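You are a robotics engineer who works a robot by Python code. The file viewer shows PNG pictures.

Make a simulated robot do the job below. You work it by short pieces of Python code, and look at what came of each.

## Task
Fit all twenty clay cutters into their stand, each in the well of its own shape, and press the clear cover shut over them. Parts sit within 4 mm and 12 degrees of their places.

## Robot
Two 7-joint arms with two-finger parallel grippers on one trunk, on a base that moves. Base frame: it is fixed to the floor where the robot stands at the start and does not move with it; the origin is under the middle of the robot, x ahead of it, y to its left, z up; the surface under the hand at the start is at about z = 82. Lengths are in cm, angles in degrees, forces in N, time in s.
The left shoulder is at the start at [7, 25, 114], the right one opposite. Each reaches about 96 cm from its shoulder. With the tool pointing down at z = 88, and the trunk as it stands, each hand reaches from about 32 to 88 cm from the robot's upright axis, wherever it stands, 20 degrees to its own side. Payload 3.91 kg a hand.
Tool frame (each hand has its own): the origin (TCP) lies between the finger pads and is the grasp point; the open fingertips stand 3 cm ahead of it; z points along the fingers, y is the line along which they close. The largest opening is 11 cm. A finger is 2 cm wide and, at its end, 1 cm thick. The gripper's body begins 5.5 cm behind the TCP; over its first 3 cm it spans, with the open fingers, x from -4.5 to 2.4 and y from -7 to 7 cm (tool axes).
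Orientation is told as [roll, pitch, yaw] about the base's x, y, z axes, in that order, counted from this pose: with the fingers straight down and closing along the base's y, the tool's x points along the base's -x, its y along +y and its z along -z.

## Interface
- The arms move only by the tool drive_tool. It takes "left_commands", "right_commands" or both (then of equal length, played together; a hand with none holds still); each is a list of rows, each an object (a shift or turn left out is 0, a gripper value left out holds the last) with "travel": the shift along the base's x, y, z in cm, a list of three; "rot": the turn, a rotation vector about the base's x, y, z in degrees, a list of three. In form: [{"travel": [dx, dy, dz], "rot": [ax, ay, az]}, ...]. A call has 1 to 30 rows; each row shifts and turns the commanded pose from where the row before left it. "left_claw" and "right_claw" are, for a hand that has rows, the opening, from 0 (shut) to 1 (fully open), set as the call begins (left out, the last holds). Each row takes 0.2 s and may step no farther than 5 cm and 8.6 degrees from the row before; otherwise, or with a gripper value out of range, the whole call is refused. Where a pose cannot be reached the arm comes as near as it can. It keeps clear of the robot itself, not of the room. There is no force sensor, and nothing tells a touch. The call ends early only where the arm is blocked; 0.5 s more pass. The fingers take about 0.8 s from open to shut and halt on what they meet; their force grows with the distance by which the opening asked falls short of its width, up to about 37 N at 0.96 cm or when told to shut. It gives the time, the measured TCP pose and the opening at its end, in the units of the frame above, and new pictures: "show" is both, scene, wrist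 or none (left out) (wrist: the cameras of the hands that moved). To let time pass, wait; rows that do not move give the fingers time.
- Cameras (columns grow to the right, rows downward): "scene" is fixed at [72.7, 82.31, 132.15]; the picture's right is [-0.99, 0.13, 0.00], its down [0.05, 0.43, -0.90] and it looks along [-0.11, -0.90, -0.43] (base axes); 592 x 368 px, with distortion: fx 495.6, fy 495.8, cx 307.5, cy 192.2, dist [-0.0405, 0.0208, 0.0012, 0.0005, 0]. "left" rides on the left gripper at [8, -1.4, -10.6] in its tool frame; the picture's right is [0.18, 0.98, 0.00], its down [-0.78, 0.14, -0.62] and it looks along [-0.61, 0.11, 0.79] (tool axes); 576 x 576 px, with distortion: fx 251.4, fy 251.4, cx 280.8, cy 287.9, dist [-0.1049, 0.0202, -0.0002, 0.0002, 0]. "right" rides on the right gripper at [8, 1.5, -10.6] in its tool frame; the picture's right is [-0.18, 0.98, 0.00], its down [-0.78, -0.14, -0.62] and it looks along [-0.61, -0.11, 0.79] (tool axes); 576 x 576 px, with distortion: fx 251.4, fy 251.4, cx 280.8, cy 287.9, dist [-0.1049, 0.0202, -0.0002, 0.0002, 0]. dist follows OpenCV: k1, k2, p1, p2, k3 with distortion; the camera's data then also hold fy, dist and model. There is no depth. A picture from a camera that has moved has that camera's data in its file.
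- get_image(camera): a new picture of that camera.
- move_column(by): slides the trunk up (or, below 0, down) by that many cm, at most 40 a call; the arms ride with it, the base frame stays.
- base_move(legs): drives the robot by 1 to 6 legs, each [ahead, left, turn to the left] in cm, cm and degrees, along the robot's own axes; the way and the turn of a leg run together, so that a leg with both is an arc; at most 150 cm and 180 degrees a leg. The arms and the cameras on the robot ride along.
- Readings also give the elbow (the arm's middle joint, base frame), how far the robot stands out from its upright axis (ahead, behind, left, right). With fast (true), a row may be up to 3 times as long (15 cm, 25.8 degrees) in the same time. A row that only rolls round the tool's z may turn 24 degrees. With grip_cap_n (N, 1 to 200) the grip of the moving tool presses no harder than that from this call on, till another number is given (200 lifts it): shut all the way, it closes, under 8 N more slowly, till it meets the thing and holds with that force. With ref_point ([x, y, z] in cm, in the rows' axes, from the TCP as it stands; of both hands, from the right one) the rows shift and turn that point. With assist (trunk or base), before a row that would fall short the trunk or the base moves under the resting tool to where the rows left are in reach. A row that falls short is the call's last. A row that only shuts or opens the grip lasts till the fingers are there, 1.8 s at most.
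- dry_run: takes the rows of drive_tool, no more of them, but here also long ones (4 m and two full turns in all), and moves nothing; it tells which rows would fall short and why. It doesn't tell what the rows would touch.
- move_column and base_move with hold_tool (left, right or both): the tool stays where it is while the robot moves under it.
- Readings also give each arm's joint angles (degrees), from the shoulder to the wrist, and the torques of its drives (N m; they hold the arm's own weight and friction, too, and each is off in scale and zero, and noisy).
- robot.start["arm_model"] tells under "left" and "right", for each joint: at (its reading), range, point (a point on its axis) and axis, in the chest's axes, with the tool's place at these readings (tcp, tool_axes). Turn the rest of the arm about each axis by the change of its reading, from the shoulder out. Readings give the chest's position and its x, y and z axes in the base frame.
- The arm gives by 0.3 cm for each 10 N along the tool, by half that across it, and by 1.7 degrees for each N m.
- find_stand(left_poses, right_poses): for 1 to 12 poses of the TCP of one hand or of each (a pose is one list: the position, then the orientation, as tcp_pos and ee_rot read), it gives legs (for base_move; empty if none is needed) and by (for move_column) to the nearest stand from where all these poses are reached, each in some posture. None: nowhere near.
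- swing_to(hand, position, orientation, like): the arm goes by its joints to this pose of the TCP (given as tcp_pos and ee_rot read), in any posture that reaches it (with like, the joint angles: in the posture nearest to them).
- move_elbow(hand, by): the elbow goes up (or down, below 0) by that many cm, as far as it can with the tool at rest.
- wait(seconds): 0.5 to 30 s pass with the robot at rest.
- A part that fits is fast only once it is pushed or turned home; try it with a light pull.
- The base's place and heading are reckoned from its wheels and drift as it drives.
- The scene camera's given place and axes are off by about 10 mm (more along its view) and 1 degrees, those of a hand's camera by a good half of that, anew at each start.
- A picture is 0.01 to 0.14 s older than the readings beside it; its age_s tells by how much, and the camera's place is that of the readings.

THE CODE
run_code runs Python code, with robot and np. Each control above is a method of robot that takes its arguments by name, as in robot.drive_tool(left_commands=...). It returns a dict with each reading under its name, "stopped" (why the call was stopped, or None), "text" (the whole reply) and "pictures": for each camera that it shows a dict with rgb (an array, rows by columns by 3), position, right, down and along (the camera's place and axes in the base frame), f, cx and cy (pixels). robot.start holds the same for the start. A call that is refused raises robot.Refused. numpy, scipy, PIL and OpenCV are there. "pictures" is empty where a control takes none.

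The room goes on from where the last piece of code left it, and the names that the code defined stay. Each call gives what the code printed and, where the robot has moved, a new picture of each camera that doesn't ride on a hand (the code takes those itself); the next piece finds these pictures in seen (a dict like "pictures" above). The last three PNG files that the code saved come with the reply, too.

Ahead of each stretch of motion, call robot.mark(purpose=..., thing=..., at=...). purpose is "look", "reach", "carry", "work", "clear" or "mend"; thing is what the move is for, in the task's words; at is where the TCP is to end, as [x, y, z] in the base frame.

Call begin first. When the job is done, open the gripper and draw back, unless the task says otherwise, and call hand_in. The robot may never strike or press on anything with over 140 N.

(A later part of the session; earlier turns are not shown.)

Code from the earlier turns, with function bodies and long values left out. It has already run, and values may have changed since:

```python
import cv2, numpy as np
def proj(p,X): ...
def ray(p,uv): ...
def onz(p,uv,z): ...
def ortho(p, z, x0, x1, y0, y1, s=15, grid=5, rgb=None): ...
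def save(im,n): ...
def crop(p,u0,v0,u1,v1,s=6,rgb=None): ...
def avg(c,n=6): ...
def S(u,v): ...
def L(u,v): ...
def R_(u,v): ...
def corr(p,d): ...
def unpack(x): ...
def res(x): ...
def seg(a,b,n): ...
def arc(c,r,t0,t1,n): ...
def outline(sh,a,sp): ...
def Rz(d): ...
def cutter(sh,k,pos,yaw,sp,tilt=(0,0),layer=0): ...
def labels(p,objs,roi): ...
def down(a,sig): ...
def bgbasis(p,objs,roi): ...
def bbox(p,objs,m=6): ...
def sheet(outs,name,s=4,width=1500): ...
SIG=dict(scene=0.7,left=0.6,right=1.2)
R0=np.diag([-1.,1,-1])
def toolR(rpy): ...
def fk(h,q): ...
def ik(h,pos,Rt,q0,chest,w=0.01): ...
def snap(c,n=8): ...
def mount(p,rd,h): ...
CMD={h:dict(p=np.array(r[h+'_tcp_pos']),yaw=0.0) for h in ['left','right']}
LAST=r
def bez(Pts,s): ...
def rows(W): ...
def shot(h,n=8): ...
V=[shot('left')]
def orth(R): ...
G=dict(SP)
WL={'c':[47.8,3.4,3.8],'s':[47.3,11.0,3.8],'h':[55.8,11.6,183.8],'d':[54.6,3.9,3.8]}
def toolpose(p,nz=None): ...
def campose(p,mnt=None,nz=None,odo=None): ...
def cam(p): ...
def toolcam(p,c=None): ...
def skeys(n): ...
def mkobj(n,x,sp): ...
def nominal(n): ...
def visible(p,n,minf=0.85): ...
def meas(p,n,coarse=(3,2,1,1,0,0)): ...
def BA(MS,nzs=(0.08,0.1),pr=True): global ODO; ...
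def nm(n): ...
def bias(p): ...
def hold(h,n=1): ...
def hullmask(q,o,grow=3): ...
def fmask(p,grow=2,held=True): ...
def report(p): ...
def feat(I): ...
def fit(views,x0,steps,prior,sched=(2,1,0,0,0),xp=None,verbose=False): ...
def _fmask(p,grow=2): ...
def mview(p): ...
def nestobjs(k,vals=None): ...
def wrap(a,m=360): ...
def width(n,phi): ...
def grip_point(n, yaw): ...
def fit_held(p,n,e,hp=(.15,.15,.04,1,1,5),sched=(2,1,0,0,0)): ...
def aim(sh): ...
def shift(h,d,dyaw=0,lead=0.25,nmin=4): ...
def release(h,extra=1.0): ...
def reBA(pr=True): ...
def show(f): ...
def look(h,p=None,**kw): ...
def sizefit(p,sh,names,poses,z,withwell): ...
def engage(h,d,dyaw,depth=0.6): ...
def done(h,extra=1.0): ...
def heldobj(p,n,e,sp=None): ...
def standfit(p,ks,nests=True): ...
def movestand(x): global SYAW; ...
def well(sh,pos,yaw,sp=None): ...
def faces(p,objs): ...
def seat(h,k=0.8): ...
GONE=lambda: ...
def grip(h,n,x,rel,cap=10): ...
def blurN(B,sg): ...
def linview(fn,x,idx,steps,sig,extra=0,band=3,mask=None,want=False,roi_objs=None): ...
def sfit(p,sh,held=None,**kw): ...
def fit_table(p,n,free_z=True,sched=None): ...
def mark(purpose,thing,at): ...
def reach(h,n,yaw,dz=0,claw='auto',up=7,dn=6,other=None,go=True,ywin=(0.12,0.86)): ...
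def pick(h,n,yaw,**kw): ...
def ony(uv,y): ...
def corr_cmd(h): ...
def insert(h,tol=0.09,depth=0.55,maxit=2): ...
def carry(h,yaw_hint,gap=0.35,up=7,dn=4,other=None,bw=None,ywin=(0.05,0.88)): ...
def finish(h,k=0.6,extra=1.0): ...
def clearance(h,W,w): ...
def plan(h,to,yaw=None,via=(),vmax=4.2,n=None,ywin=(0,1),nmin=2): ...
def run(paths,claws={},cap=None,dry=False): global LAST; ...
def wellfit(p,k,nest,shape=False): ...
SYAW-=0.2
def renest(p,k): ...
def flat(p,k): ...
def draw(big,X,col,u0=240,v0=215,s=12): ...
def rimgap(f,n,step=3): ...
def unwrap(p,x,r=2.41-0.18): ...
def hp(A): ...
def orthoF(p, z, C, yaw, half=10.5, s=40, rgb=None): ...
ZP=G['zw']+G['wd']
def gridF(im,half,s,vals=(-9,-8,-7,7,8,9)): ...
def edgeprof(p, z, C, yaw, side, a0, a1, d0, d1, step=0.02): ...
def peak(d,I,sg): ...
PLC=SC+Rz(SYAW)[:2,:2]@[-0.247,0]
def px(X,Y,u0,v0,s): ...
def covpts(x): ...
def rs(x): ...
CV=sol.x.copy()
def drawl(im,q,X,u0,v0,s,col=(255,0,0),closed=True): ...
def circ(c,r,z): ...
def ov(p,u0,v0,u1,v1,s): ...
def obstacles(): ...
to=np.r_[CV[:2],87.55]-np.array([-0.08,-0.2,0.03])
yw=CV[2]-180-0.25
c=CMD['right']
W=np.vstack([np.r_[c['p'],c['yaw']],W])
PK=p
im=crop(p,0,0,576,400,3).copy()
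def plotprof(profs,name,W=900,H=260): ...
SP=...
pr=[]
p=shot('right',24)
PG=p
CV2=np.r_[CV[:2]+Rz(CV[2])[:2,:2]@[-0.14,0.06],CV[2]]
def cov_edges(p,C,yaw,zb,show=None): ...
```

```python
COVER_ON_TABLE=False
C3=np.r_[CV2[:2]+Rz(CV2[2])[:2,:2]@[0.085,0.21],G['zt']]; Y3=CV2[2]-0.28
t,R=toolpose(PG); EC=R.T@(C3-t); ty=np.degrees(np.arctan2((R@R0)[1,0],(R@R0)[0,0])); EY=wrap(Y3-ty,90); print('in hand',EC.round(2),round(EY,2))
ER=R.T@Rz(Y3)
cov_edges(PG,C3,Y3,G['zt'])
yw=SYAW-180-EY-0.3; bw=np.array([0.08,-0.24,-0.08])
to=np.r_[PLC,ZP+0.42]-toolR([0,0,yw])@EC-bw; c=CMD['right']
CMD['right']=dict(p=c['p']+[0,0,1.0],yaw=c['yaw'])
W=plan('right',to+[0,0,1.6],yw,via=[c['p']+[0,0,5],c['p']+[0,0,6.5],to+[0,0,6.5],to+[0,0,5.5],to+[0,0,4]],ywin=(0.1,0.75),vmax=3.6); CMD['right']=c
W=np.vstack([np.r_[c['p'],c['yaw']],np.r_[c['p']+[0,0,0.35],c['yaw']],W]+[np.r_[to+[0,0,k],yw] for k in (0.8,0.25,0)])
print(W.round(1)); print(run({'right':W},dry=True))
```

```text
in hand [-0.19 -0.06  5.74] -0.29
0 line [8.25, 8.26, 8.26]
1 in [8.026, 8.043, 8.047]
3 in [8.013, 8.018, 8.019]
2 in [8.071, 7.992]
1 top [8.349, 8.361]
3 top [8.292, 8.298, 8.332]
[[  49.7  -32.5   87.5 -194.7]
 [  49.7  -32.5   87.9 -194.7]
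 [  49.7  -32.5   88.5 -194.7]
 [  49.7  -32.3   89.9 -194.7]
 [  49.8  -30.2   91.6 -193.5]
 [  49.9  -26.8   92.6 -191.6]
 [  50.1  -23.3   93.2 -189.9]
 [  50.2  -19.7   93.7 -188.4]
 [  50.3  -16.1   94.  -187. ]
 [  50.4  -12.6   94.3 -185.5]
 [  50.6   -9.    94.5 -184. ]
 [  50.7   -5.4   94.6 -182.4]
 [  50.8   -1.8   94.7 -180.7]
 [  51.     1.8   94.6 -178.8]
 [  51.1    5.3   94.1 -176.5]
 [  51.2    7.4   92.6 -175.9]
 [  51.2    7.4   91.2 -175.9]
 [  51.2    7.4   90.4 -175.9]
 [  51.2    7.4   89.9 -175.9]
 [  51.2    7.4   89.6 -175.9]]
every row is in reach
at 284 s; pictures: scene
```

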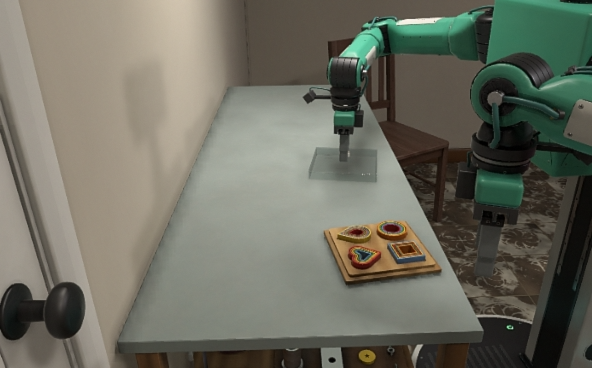

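```python
mark('carry','clear cover',to-[0,0,1.0])
run({'right':W}); print(LAST['right_joint torques'])
p=shot('right',24); V.append(p); P1=p; pl=shot('left',16); ps=snap('scene',16); ps['cam']='scene'
print(bias(p))
save(crop(p,60,40,480,370,4),'a.png'); save(np.hstack([crop(pl,10,190,200,350,5),crop(ps,310,190,450,300,7)[:,:][np.minimum(np.arange(800),769)]]),'b.png')
```

```text
right t=288.8 cmd [  51.17    7.45   89.6  -175.94] err [-0.07 -0.19 -0.11] rot [0.1, 0.1, -175.8] grip 2.47 j7 91.7
[22.31, -0.25, 11.24, 0.6, -0.18, -0.19, -0.02]
(array([ 0.03209602, -0.0271529 ,  0.16982087]), np.float64(0.08571344443282669))
at 289 s; pictures: scene, a.png, b.png
```

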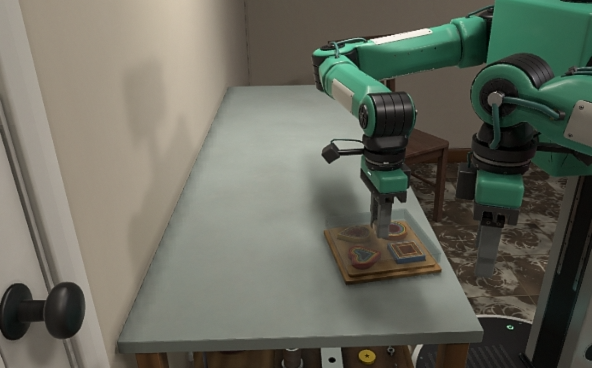

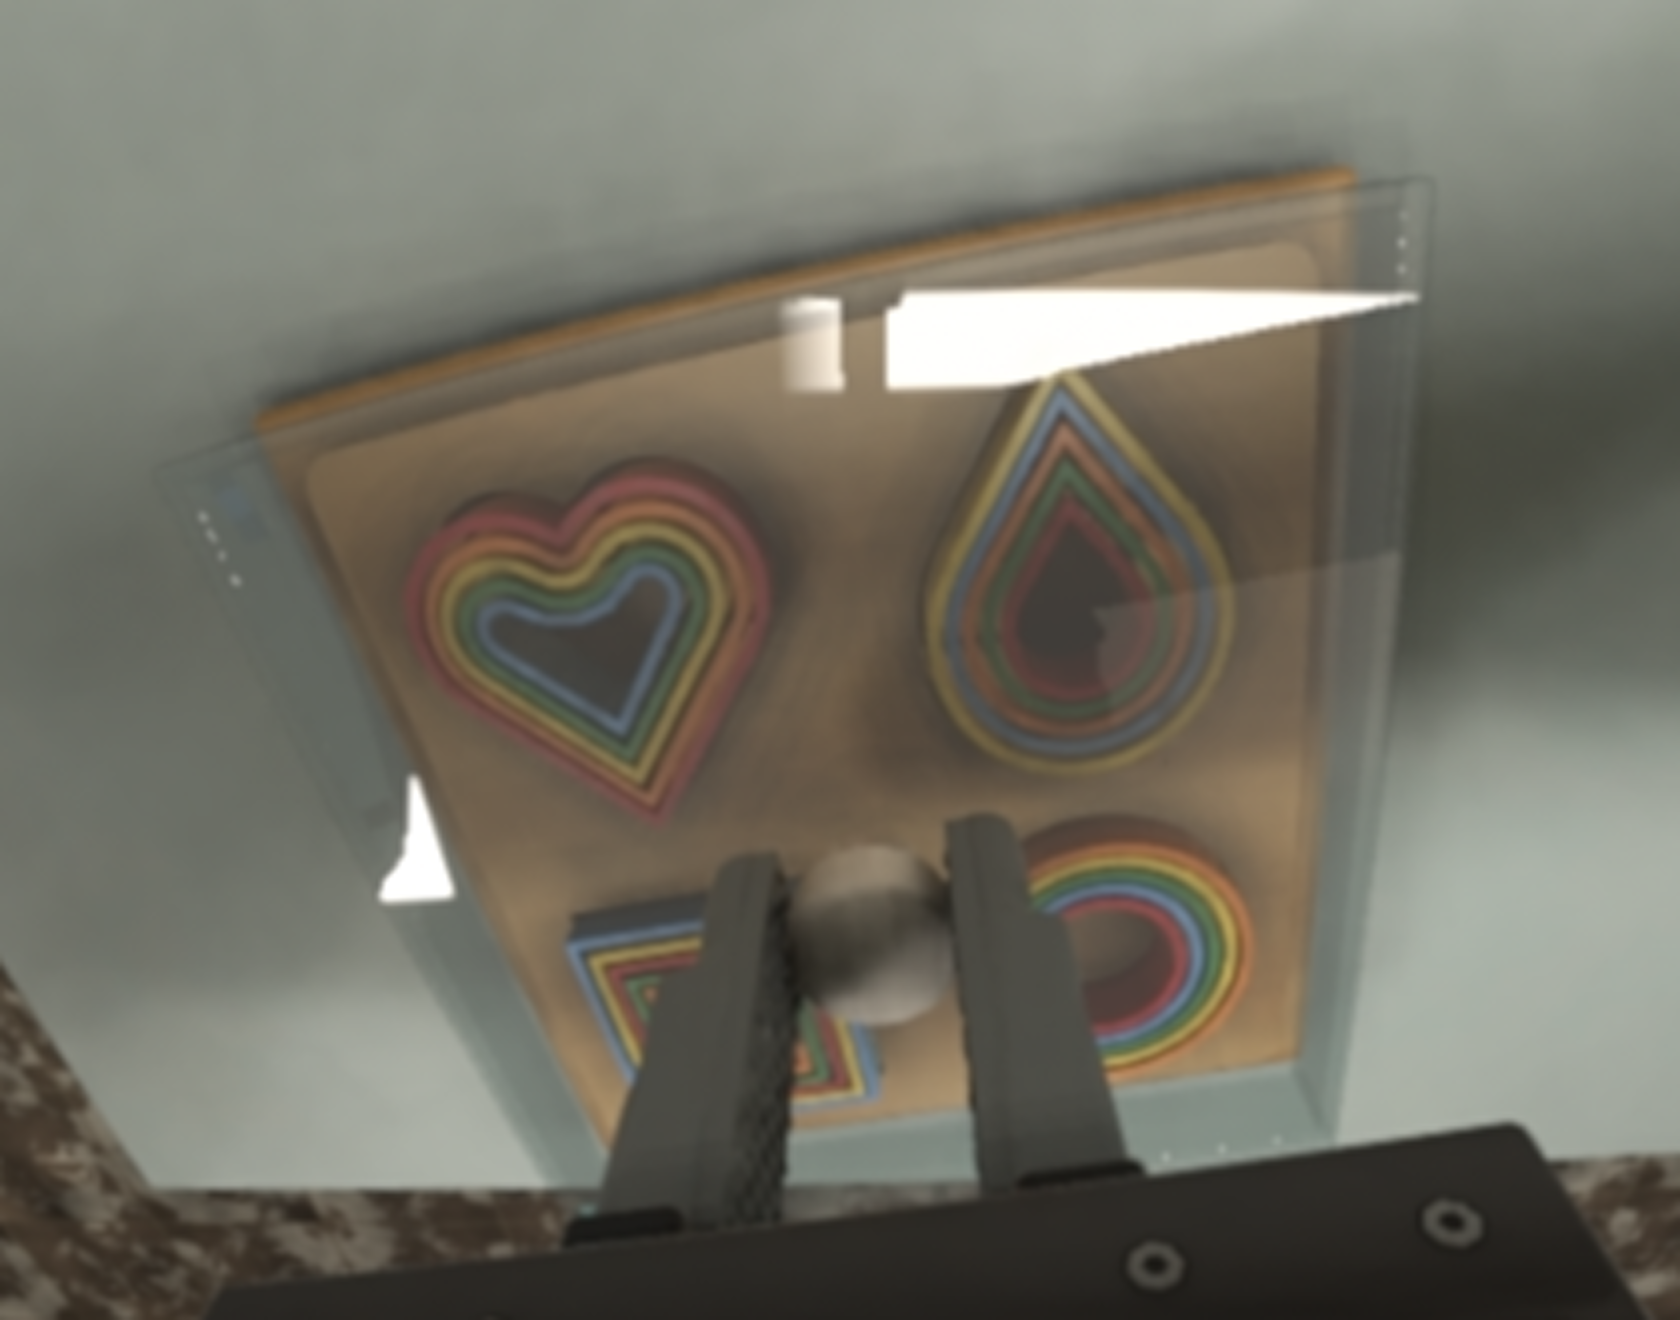

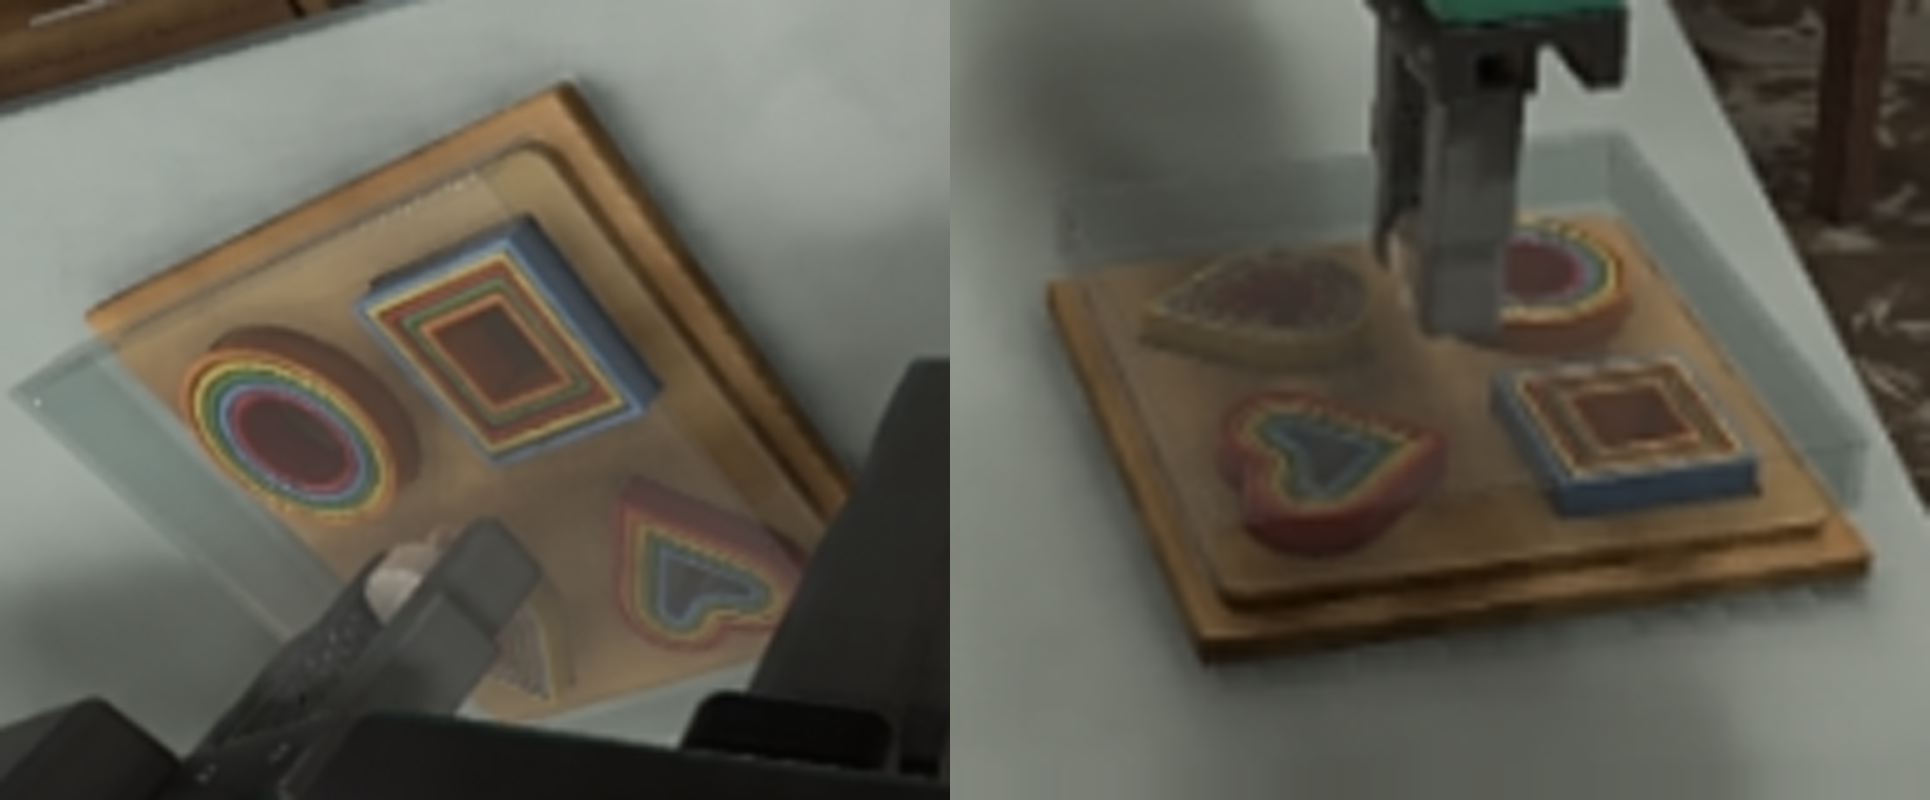

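```python
def campose_on_stand(p):
    p.pop('held',None); p['nz']=np.zeros(6); m=_fmask(p).copy()
    gl=cv2.dilate((p['rgb'].min(-1)>200).astype(np.uint8),np.ones((7,7),np.uint8))>0; m|=gl
    if p['cam']=='right': mm=np.zeros(m.shape,np.uint8); cv2.circle(mm,(277,274),27,1,-1); m|=mm>0
    def pv(x): q=dict(p); q['nz']=x[:6]; return q
    views=[dict(fn=lambda x,ob=nestobjs(k):(cam(pv(x)),ob),sig=SIG[p['cam']],mask=m) for k in WL]
    x,sd,o,H=fit(views,np.zeros(6),[.025,.025,.035,.08,.08,.15],[.15,.15,.15,.15,.15,.25],sched=(2,1,0.5,0,0,0)); p['nz']=x
    b,by=bias(p); print('nz',x.round(2),'sd',sd.round(3),'bias',b.round(2),round(by,2),[round(q['rms'],1) for q in o if q]); return o
def covpose(p):
    t,R=toolpose(p); C=t+R@EC; M=R@ER; return C,np.degrees(np.arctan2(M[1,0],M[0,0])),np.degrees(M[:2,2])
def report_cov(p):
    C,y,lean=covpose(p); off=Rz(-SYAW)[:2,:2]@(C[:2]-PLC)
    print('cover off (stand axes)',off.round(3),'yaw',round(wrap(y-SYAW,90),2),'rim over base',round(C[2]-G['zw'],2),'lean',lean.round(2)); return C,y
o=campose_on_stand(P1); sheet([q for q in o if q],'a.png',2); C,y=report_cov(P1)
print('plate edges 0',[peak(*edgeprof(P1,ZP,PLC,SYAW,0,a,b,7.55,7.95),-1) for a,b in[(-6.8,-4.5),(1.5,4),(4,6.8)]])
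print('plate edges 3',[peak(*edgeprof(P1,ZP,PLC,SYAW,3,a,b,7.5,8.1),-1) for a,b in[(3,6),(0,3)]])
print('plate edges 1',[peak(*edgeprof(P1,ZP,PLC,SYAW,1,a,b,7.5,8.1),-1) for a,b in[(-6.8,-4),(-4,-1)]])
# in-hand check: same camera pose as at the grip
def inhand_profiles(p,name):
    pp=dict(PG); pp['rgb']=p['rgb']; pr=[]
    for side,z,sp,d0,d1 in[(0,2.11,(4.5,6.3),7.6,8.8),(0,2.11,(-7,-4),7.6,8.8),(0,2.11,(7.2,7.8),7.6,8.8),(0,2.11,(-7.8,-7.2),7.6,8.8),(1,2.11,(-6.8,-4),7.6,8.8),(1,2.11,(3,6),7.6,8.8),(3,2.11,(4,6),7.6,8.8),(3,2.11,(-6,-3),7.6,8.8)]:
        pr.append((f'side {side} z {z} {sp}',[edgeprof(q,G['zt']+z,C3,Y3,side,*sp,d0,d1) for q in(PG,pp)]))
    plotprof(pr,name,900,200)
inhand_profiles(P1,'b.png')
```

```text
nz [ 0.06 -0.16 -0.34 -0.01 -0.03  0.43] sd [0.001 0.002 0.002 0.012 0.011 0.007] bias [ 0.1  -0.19 -0.17] 0.51 [2.6, 3.4, 1.9, 2.3]
cover off (stand axes) [0.042 0.04 ] yaw 0.21 rim over base 0.9 lean [-0.35 -0.26]
plate edges 0 [(7.795, 5.6), (7.773, 5.0), (7.763, 4.2)]
plate edges 3 [(7.768, 2.2), (7.772, 1.5)]
plate edges 1 [(7.794, 1.6), (7.776, 1.5)]
at 289 s; pictures: a.png, b.png
```

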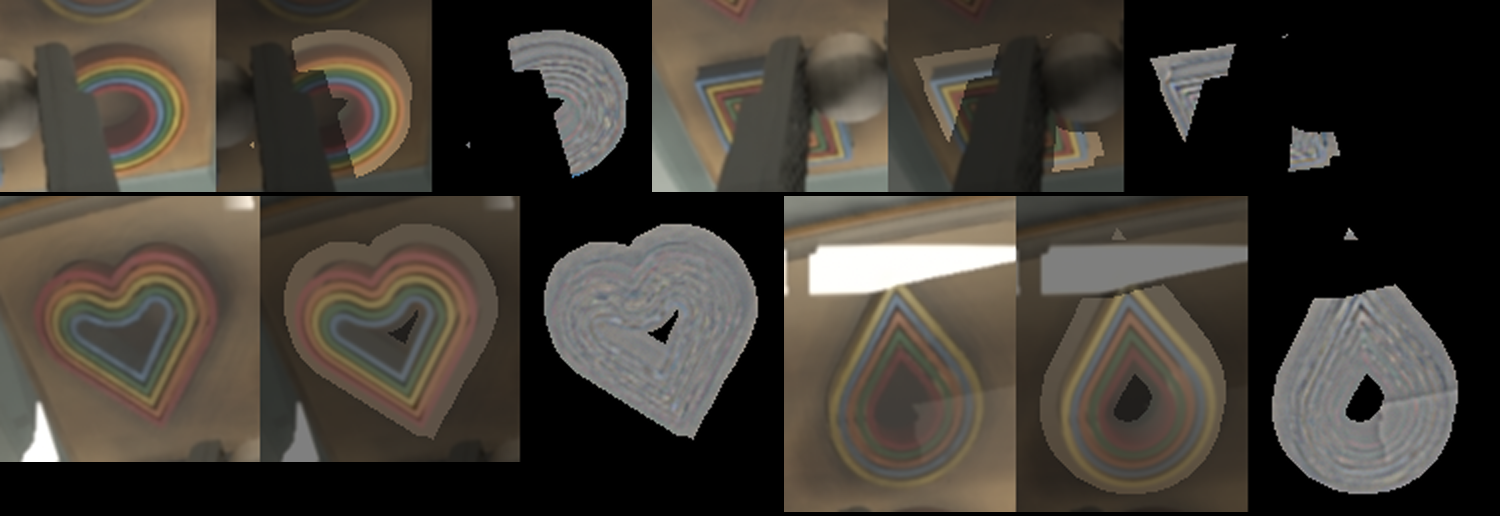

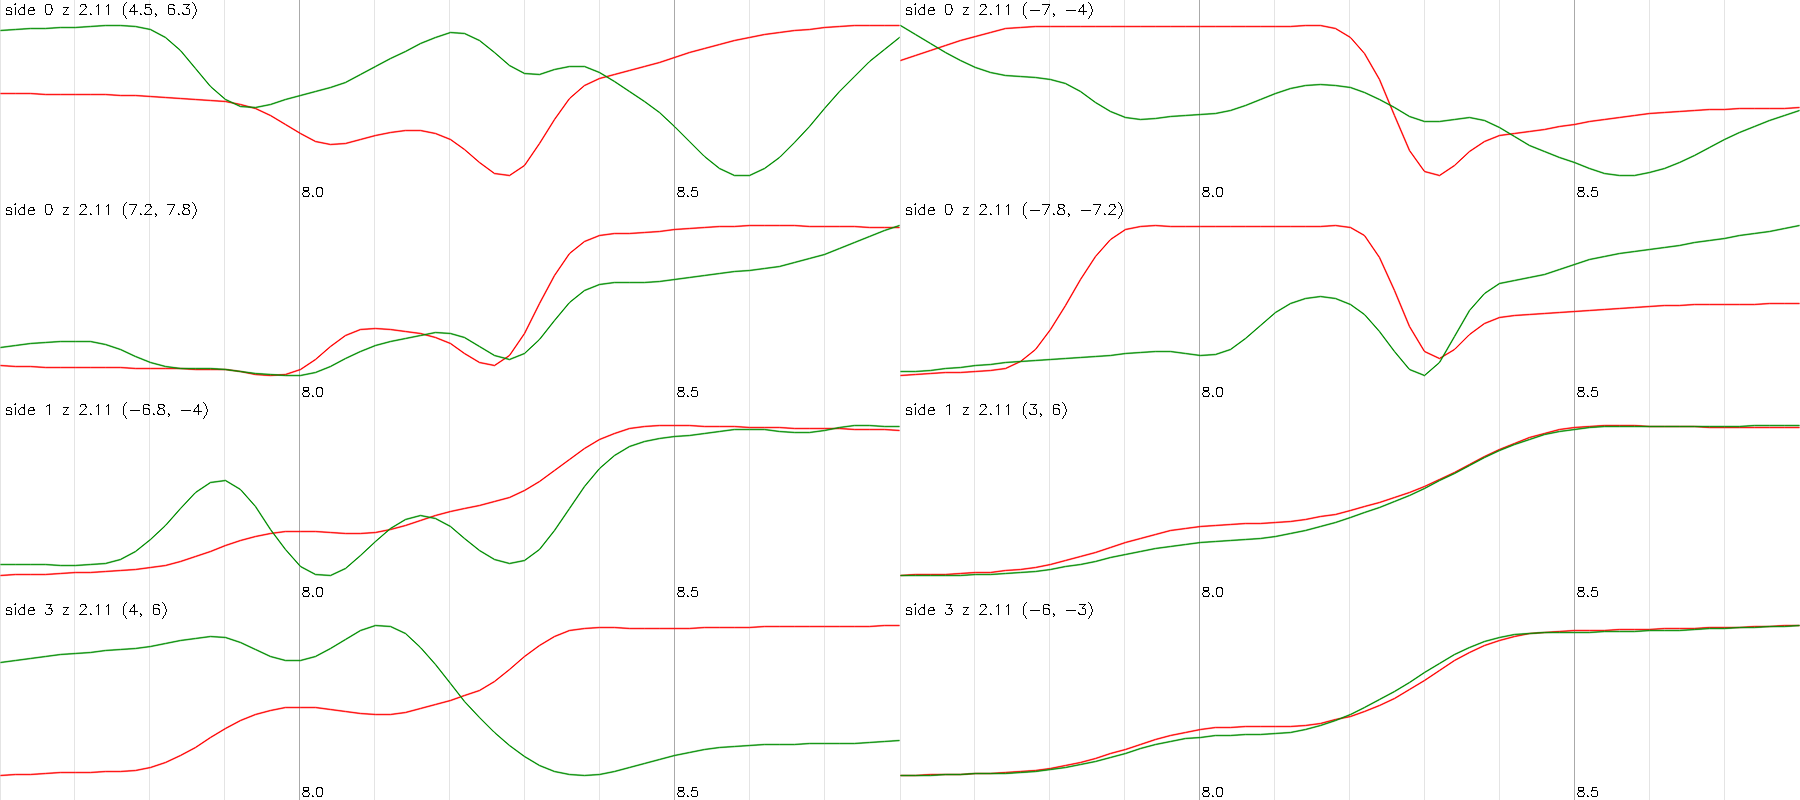

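```python
c=CMD['right']; d=np.array([-0.045,-0.03,0]); y0=c['yaw']
W=np.array([np.r_[c['p'],y0]]+[np.r_[c['p']+d*k+[0,0,-z],y0-0.05*k] for k,z in((0.8,0.08),(1,0.25),(1,0.45),(1,0.65),(1,0.8))])
run({'right':W}); print(LAST['right_joint torques'])
def check(n=24):
    p=shot('right',n); V.append(p); o=campose_on_stand(p); C,y=report_cov(p)
    print('plate edges 0',[peak(*edgeprof(p,ZP,PLC,SYAW,0,a,b,7.55,7.95),-1) for a,b in[(-6.8,-4.5),(4,6.8)]])
    pl=shot('left',16); ps=snap('scene',16); ps['cam']='scene'; p['pl']=pl; p['ps']=ps
    save(crop(p,60,40,480,370,3),'a.png'); save(np.hstack([crop(pl,10,190,200,350,5),crop(ps,310,190,450,300,7)[np.minimum(np.arange(800),769)]]),'c.png')
    inhand_profiles(p,'b.png'); return p
P2=check()
```

```text
right t=290.1 cmd [  51.12    7.42   88.8  -175.99] err [-0.07 -0.17 -0.03] rot [0.0, 0.1, -175.8] grip 2.47 j7 91.8
[22.44, -0.38, 10.58, 0.98, -0.18, -0.06, -0.03]
nz [ 0.09 -0.19 -0.18 -0.15 -0.12  0.46] sd [0.001 0.001 0.001 0.011 0.01  0.006] bias [-0.   -0.31 -0.11] 0.55 [2.6, 3.3, 2.0, 2.3]
cover off (stand axes) [-0.106 -0.107] yaw 0.2 rim over base 0.16 lean [-0.42 -0.18]
plate edges 0 [(7.8, 6.7), (7.771, 5.2)]
at 290 s; pictures: scene, a.png, c.png, b.png
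```

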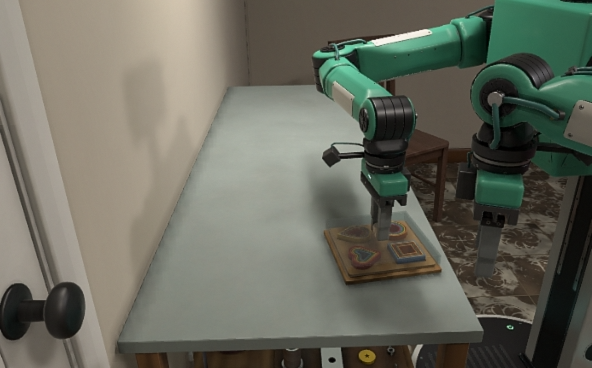

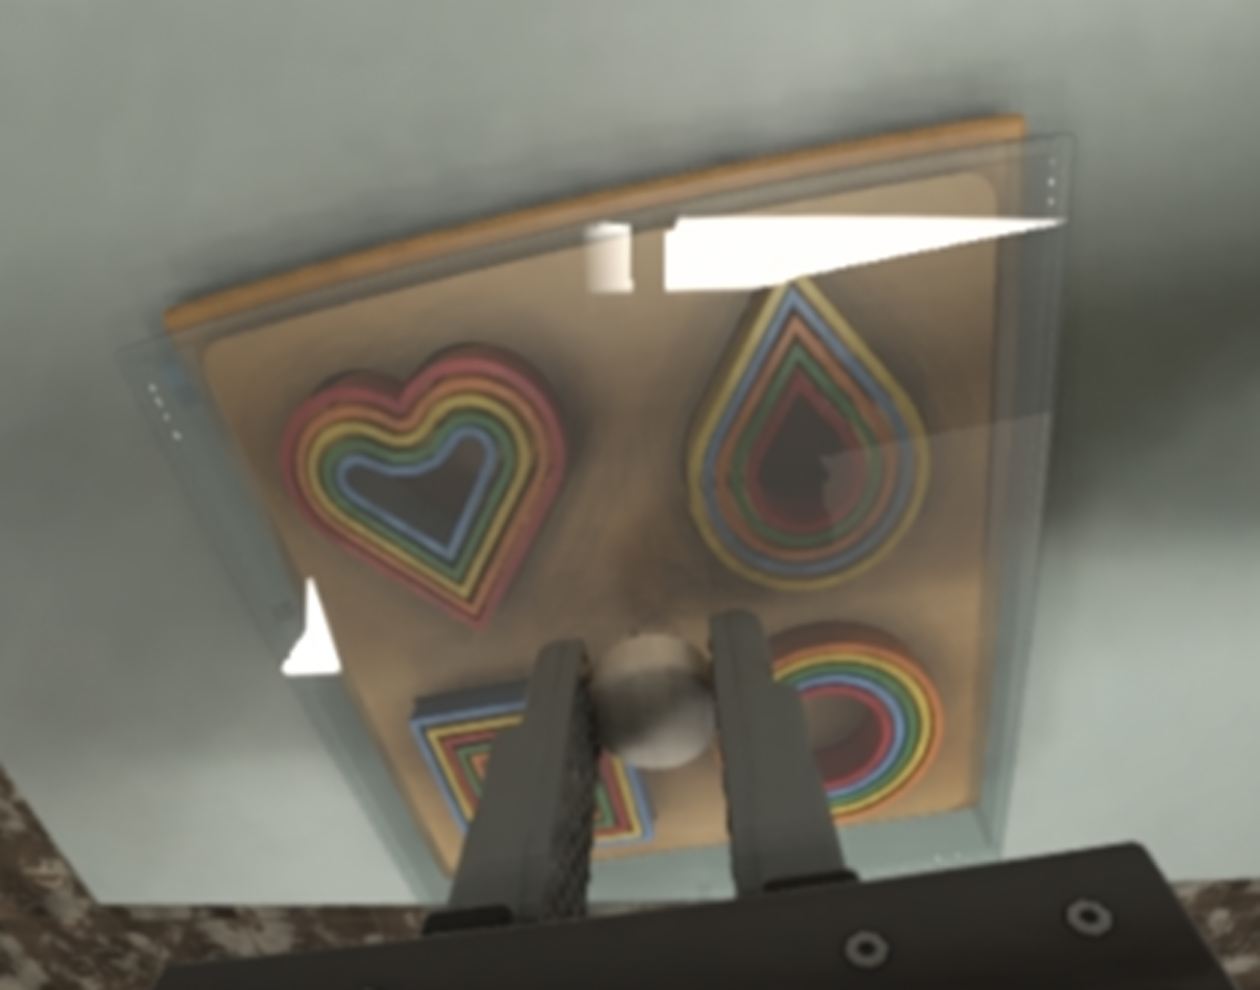

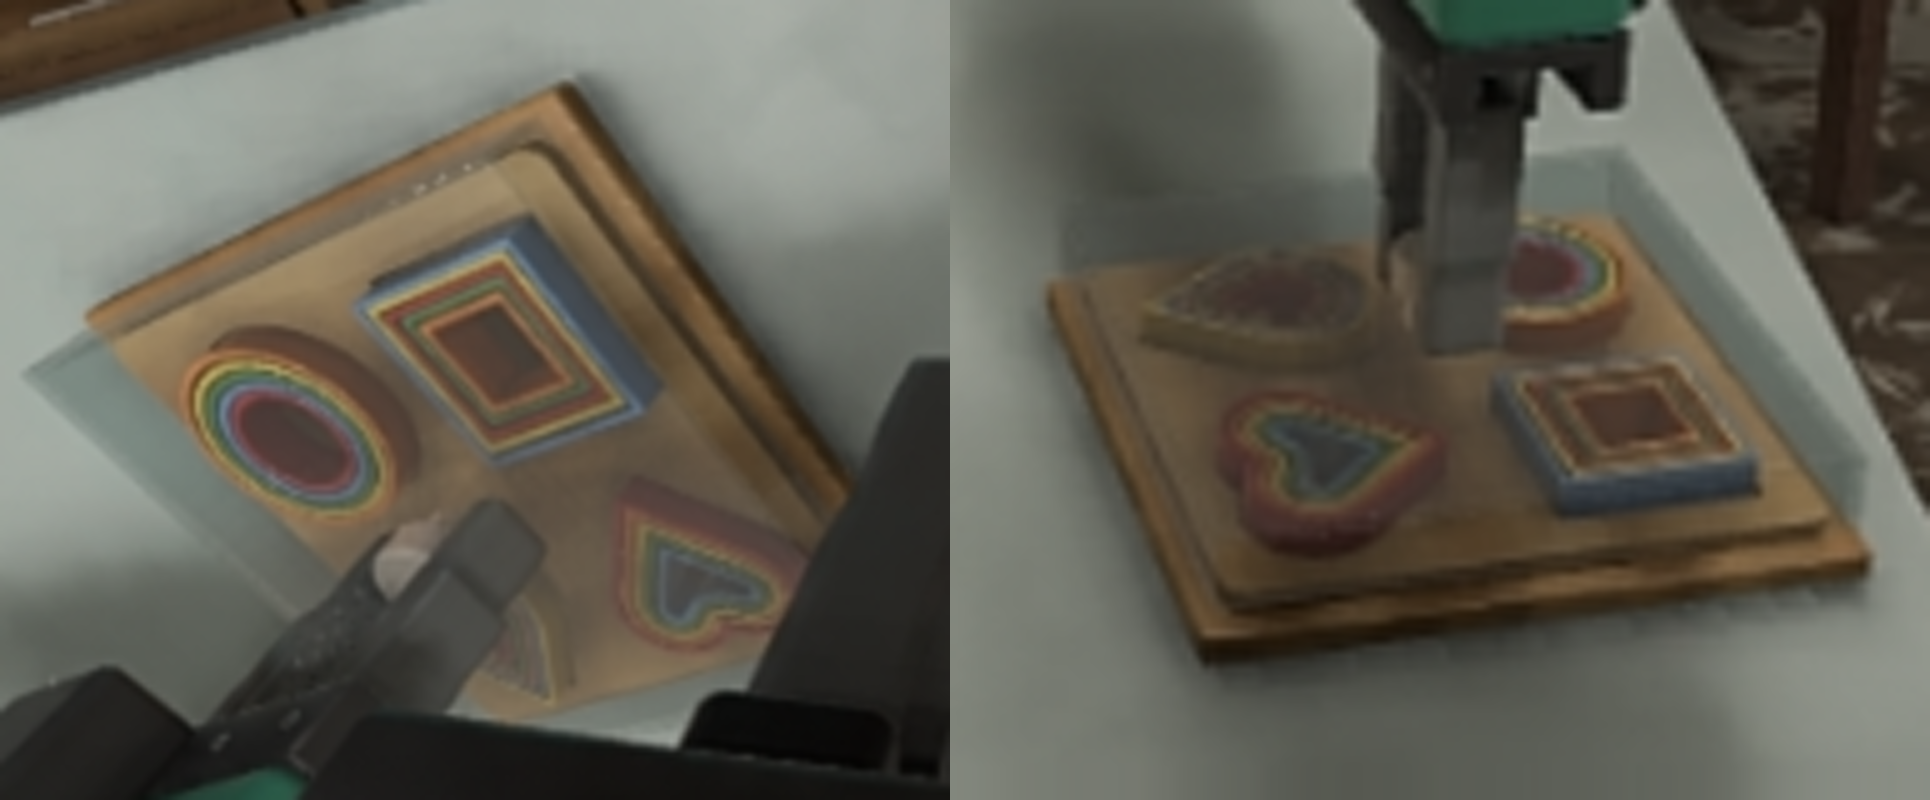

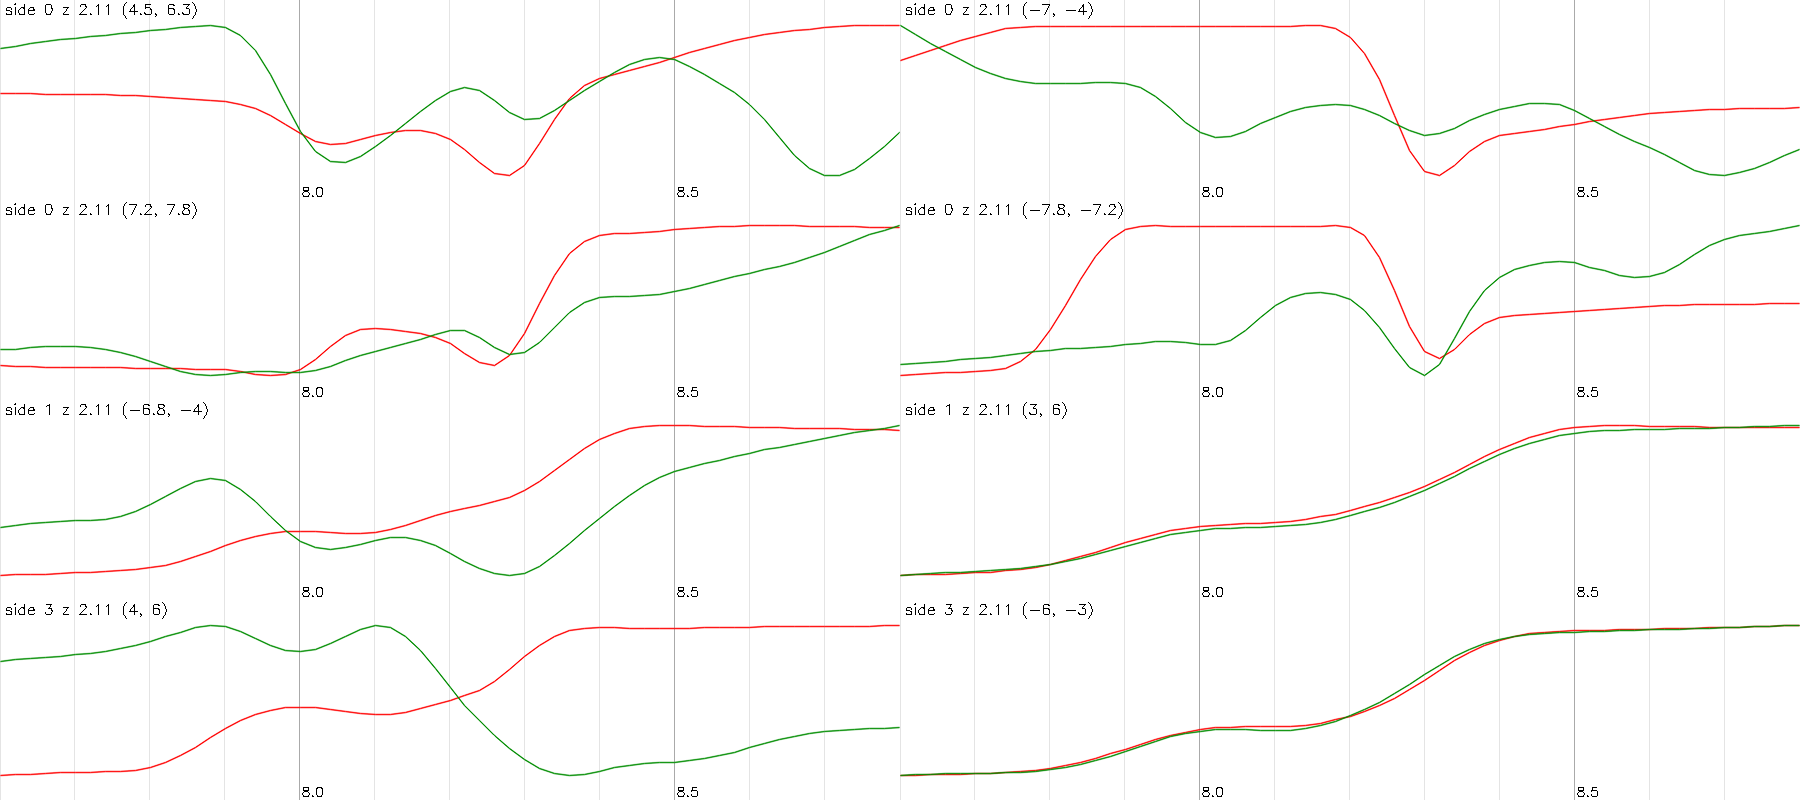

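```python
c=CMD['right']; d=np.array([0.07,0.08,0]); y0=c['yaw']; Z0=c['p'][2]-0.16
W=np.array([np.r_[c['p'],y0]]+[np.r_[c['p']+d*k+[0,0,-z],y0] for k,z in((1,0.06),(1,0.25),(1,0.55),(1,0.85),(1,1.05),(1,1.15),(1,1.15))])
mark('work','clear cover',W[-1,:3])
run({'right':W}); print(LAST['right_joint torques'])
P3=check()
```

```text
right t=291.6 cmd [  51.19    7.5    87.65 -175.99] err [-0.16 -0.06  0.86] rot [0.2, 0.1, -175.7] grip 2.47 j7 91.4
[15.92, 0.04, 3.25, -1.11, -0.62, -0.67, -0.03]
nz [ 0.02 -0.22 -0.19 -0.03 -0.13  0.45] sd [0.001 0.001 0.001 0.011 0.011 0.006] bias [-0.02 -0.28  0.72] 0.61 [2.6, 3.6, 1.9, 2.4]
cover off (stand axes) [-0.046 -0.016] yaw 0.26 rim over base -0.17 lean [-0.42 -0.06]
plate edges 0 [(7.798, 6.6), (7.768, 5.2)]
at 292 s; pictures: scene, a.png, c.png, b.png
```

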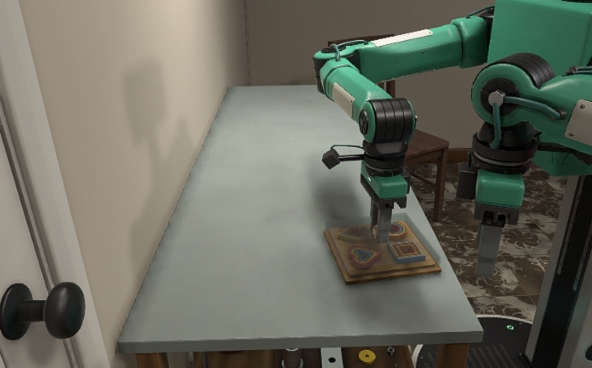

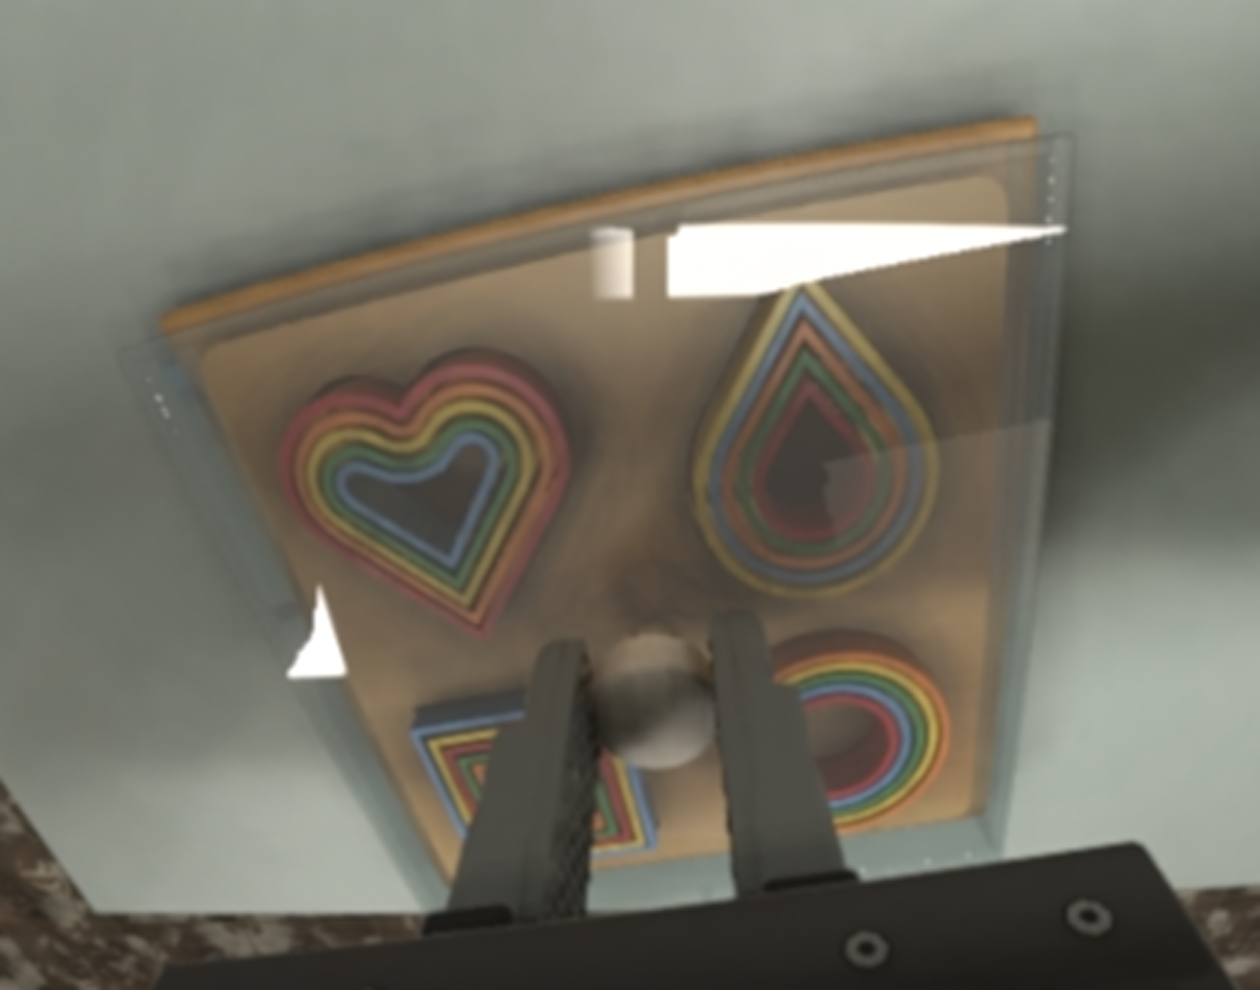

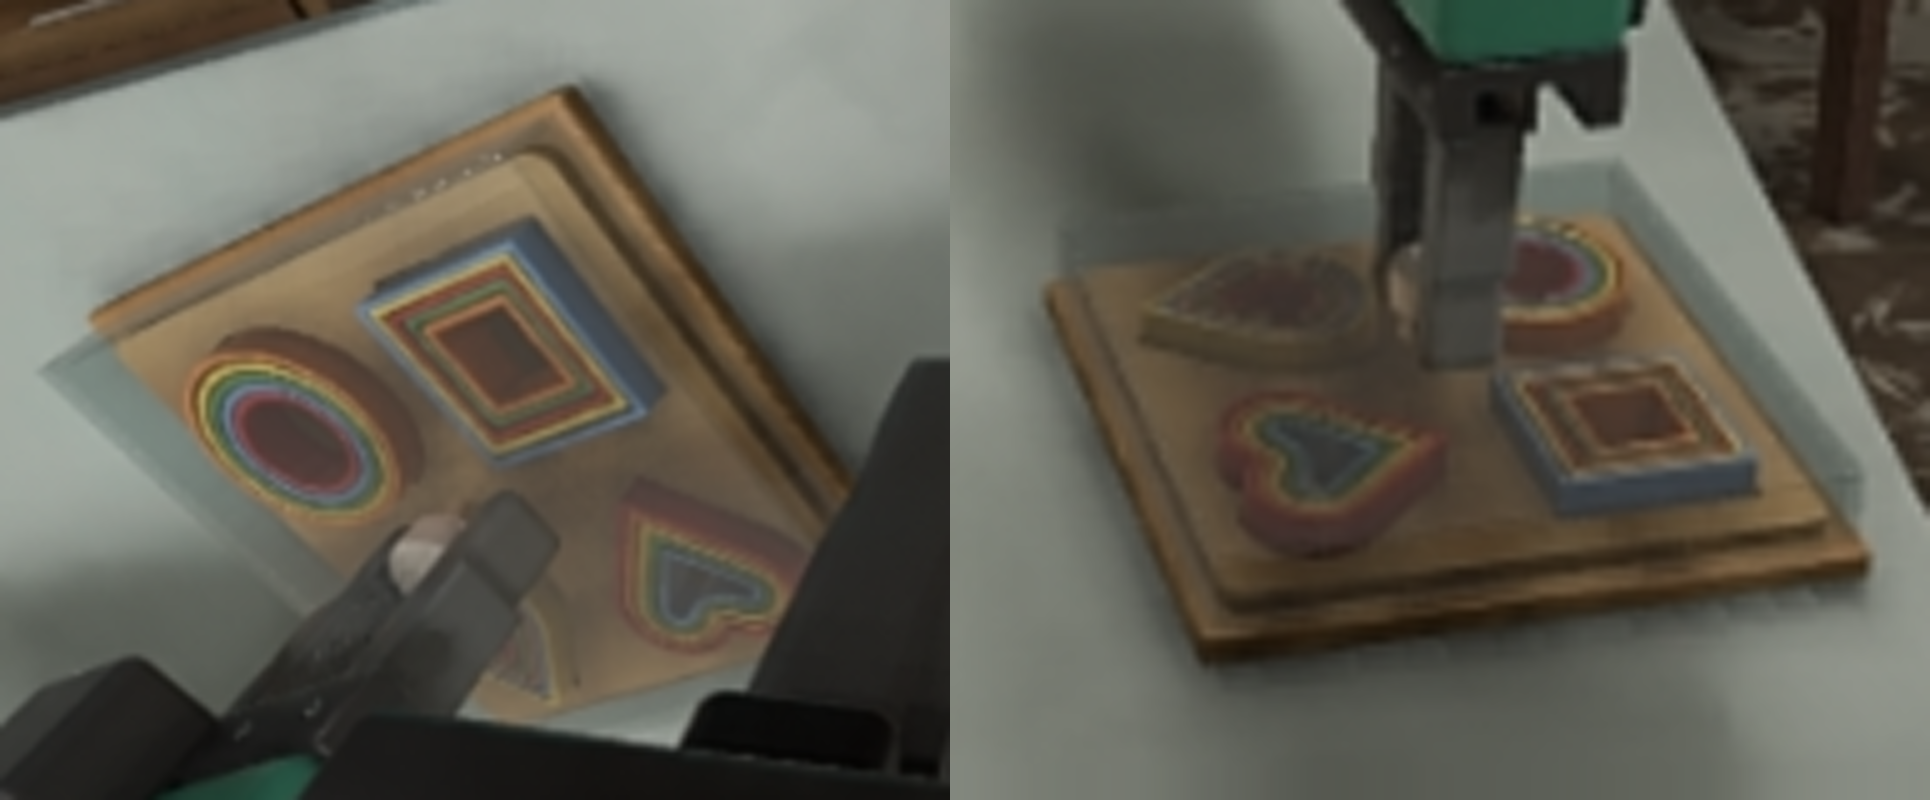

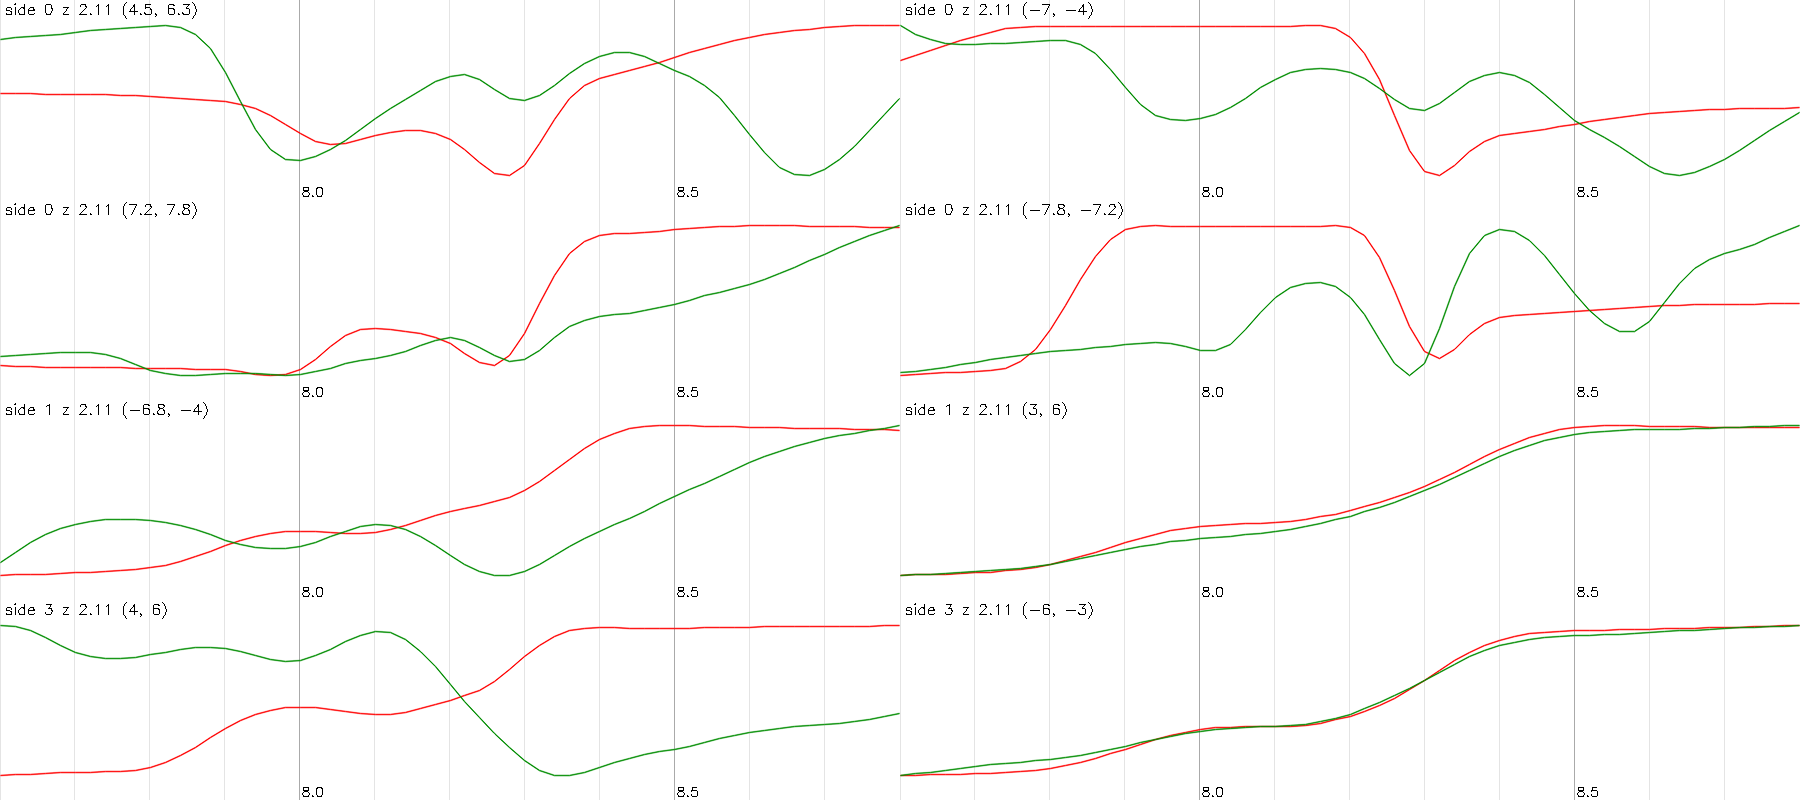

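```python
c=CMD['right']; y0=c['yaw']
W=np.array([np.r_[c['p']+[0,0,z],y0] for z in (0,0.35,0.7,0.95,1.15,1.27)])
mark('work','clear cover',W[-1,:3])
run({'right':W}); print(LAST['right_joint torques'])
P4=check()
def standz(ps):
    q=cam(ps)
    def mv(ob,x): return [dict(o,pos=o['pos']+x[:3]) for o in ob]
    m=np.zeros(ps['rgb'].shape[:2],bool); m[:240,368:392]=True
    vs=[dict(fn=lambda x,ob=nestobjs(k):(q,mv(ob,x)),sig=SIG['scene'],mask=m) for k in 'hs']
    x,sd,o,_=fit(vs,[0,0,0],[.04,.05,.05],[1,1e-3,1],sched=(1,0,0,0)); return x.round(2)
for q in (P1,P2,P3,P4): print(standz(q['ps'] if 'ps' in q else ps))
```

```text
right t=293.1 cmd [  51.19    7.5    88.92 -175.99] err [-0.02 -0.19 -0.1 ] rot [0.1, 0.1, -175.8] grip 2.47 j7 91.5
[24.0, -0.8, 12.63, 0.91, -0.15, -0.11, -0.01]
nz [ 0.07 -0.08 -0.39 -0.06 -0.05  0.47] sd [0.001 0.001 0.001 0.01  0.01  0.006] bias [-0.01 -0.29 -0.55] 0.6 [2.5, 3.7, 1.9, 2.4]
cover off (stand axes) [-0.053 -0.014] yaw 0.25 rim over base -0.16 lean [-0.28 -0.15]
plate edges 0 [(7.798, 6.6), (7.77, 5.3)]
[0.   0.   0.01]
[-0.01  0.    0.  ]
[0.01 0.   0.01]
[0.14 0.   0.25]
at 293 s; pictures: scene, a.png, c.png, b.png
```

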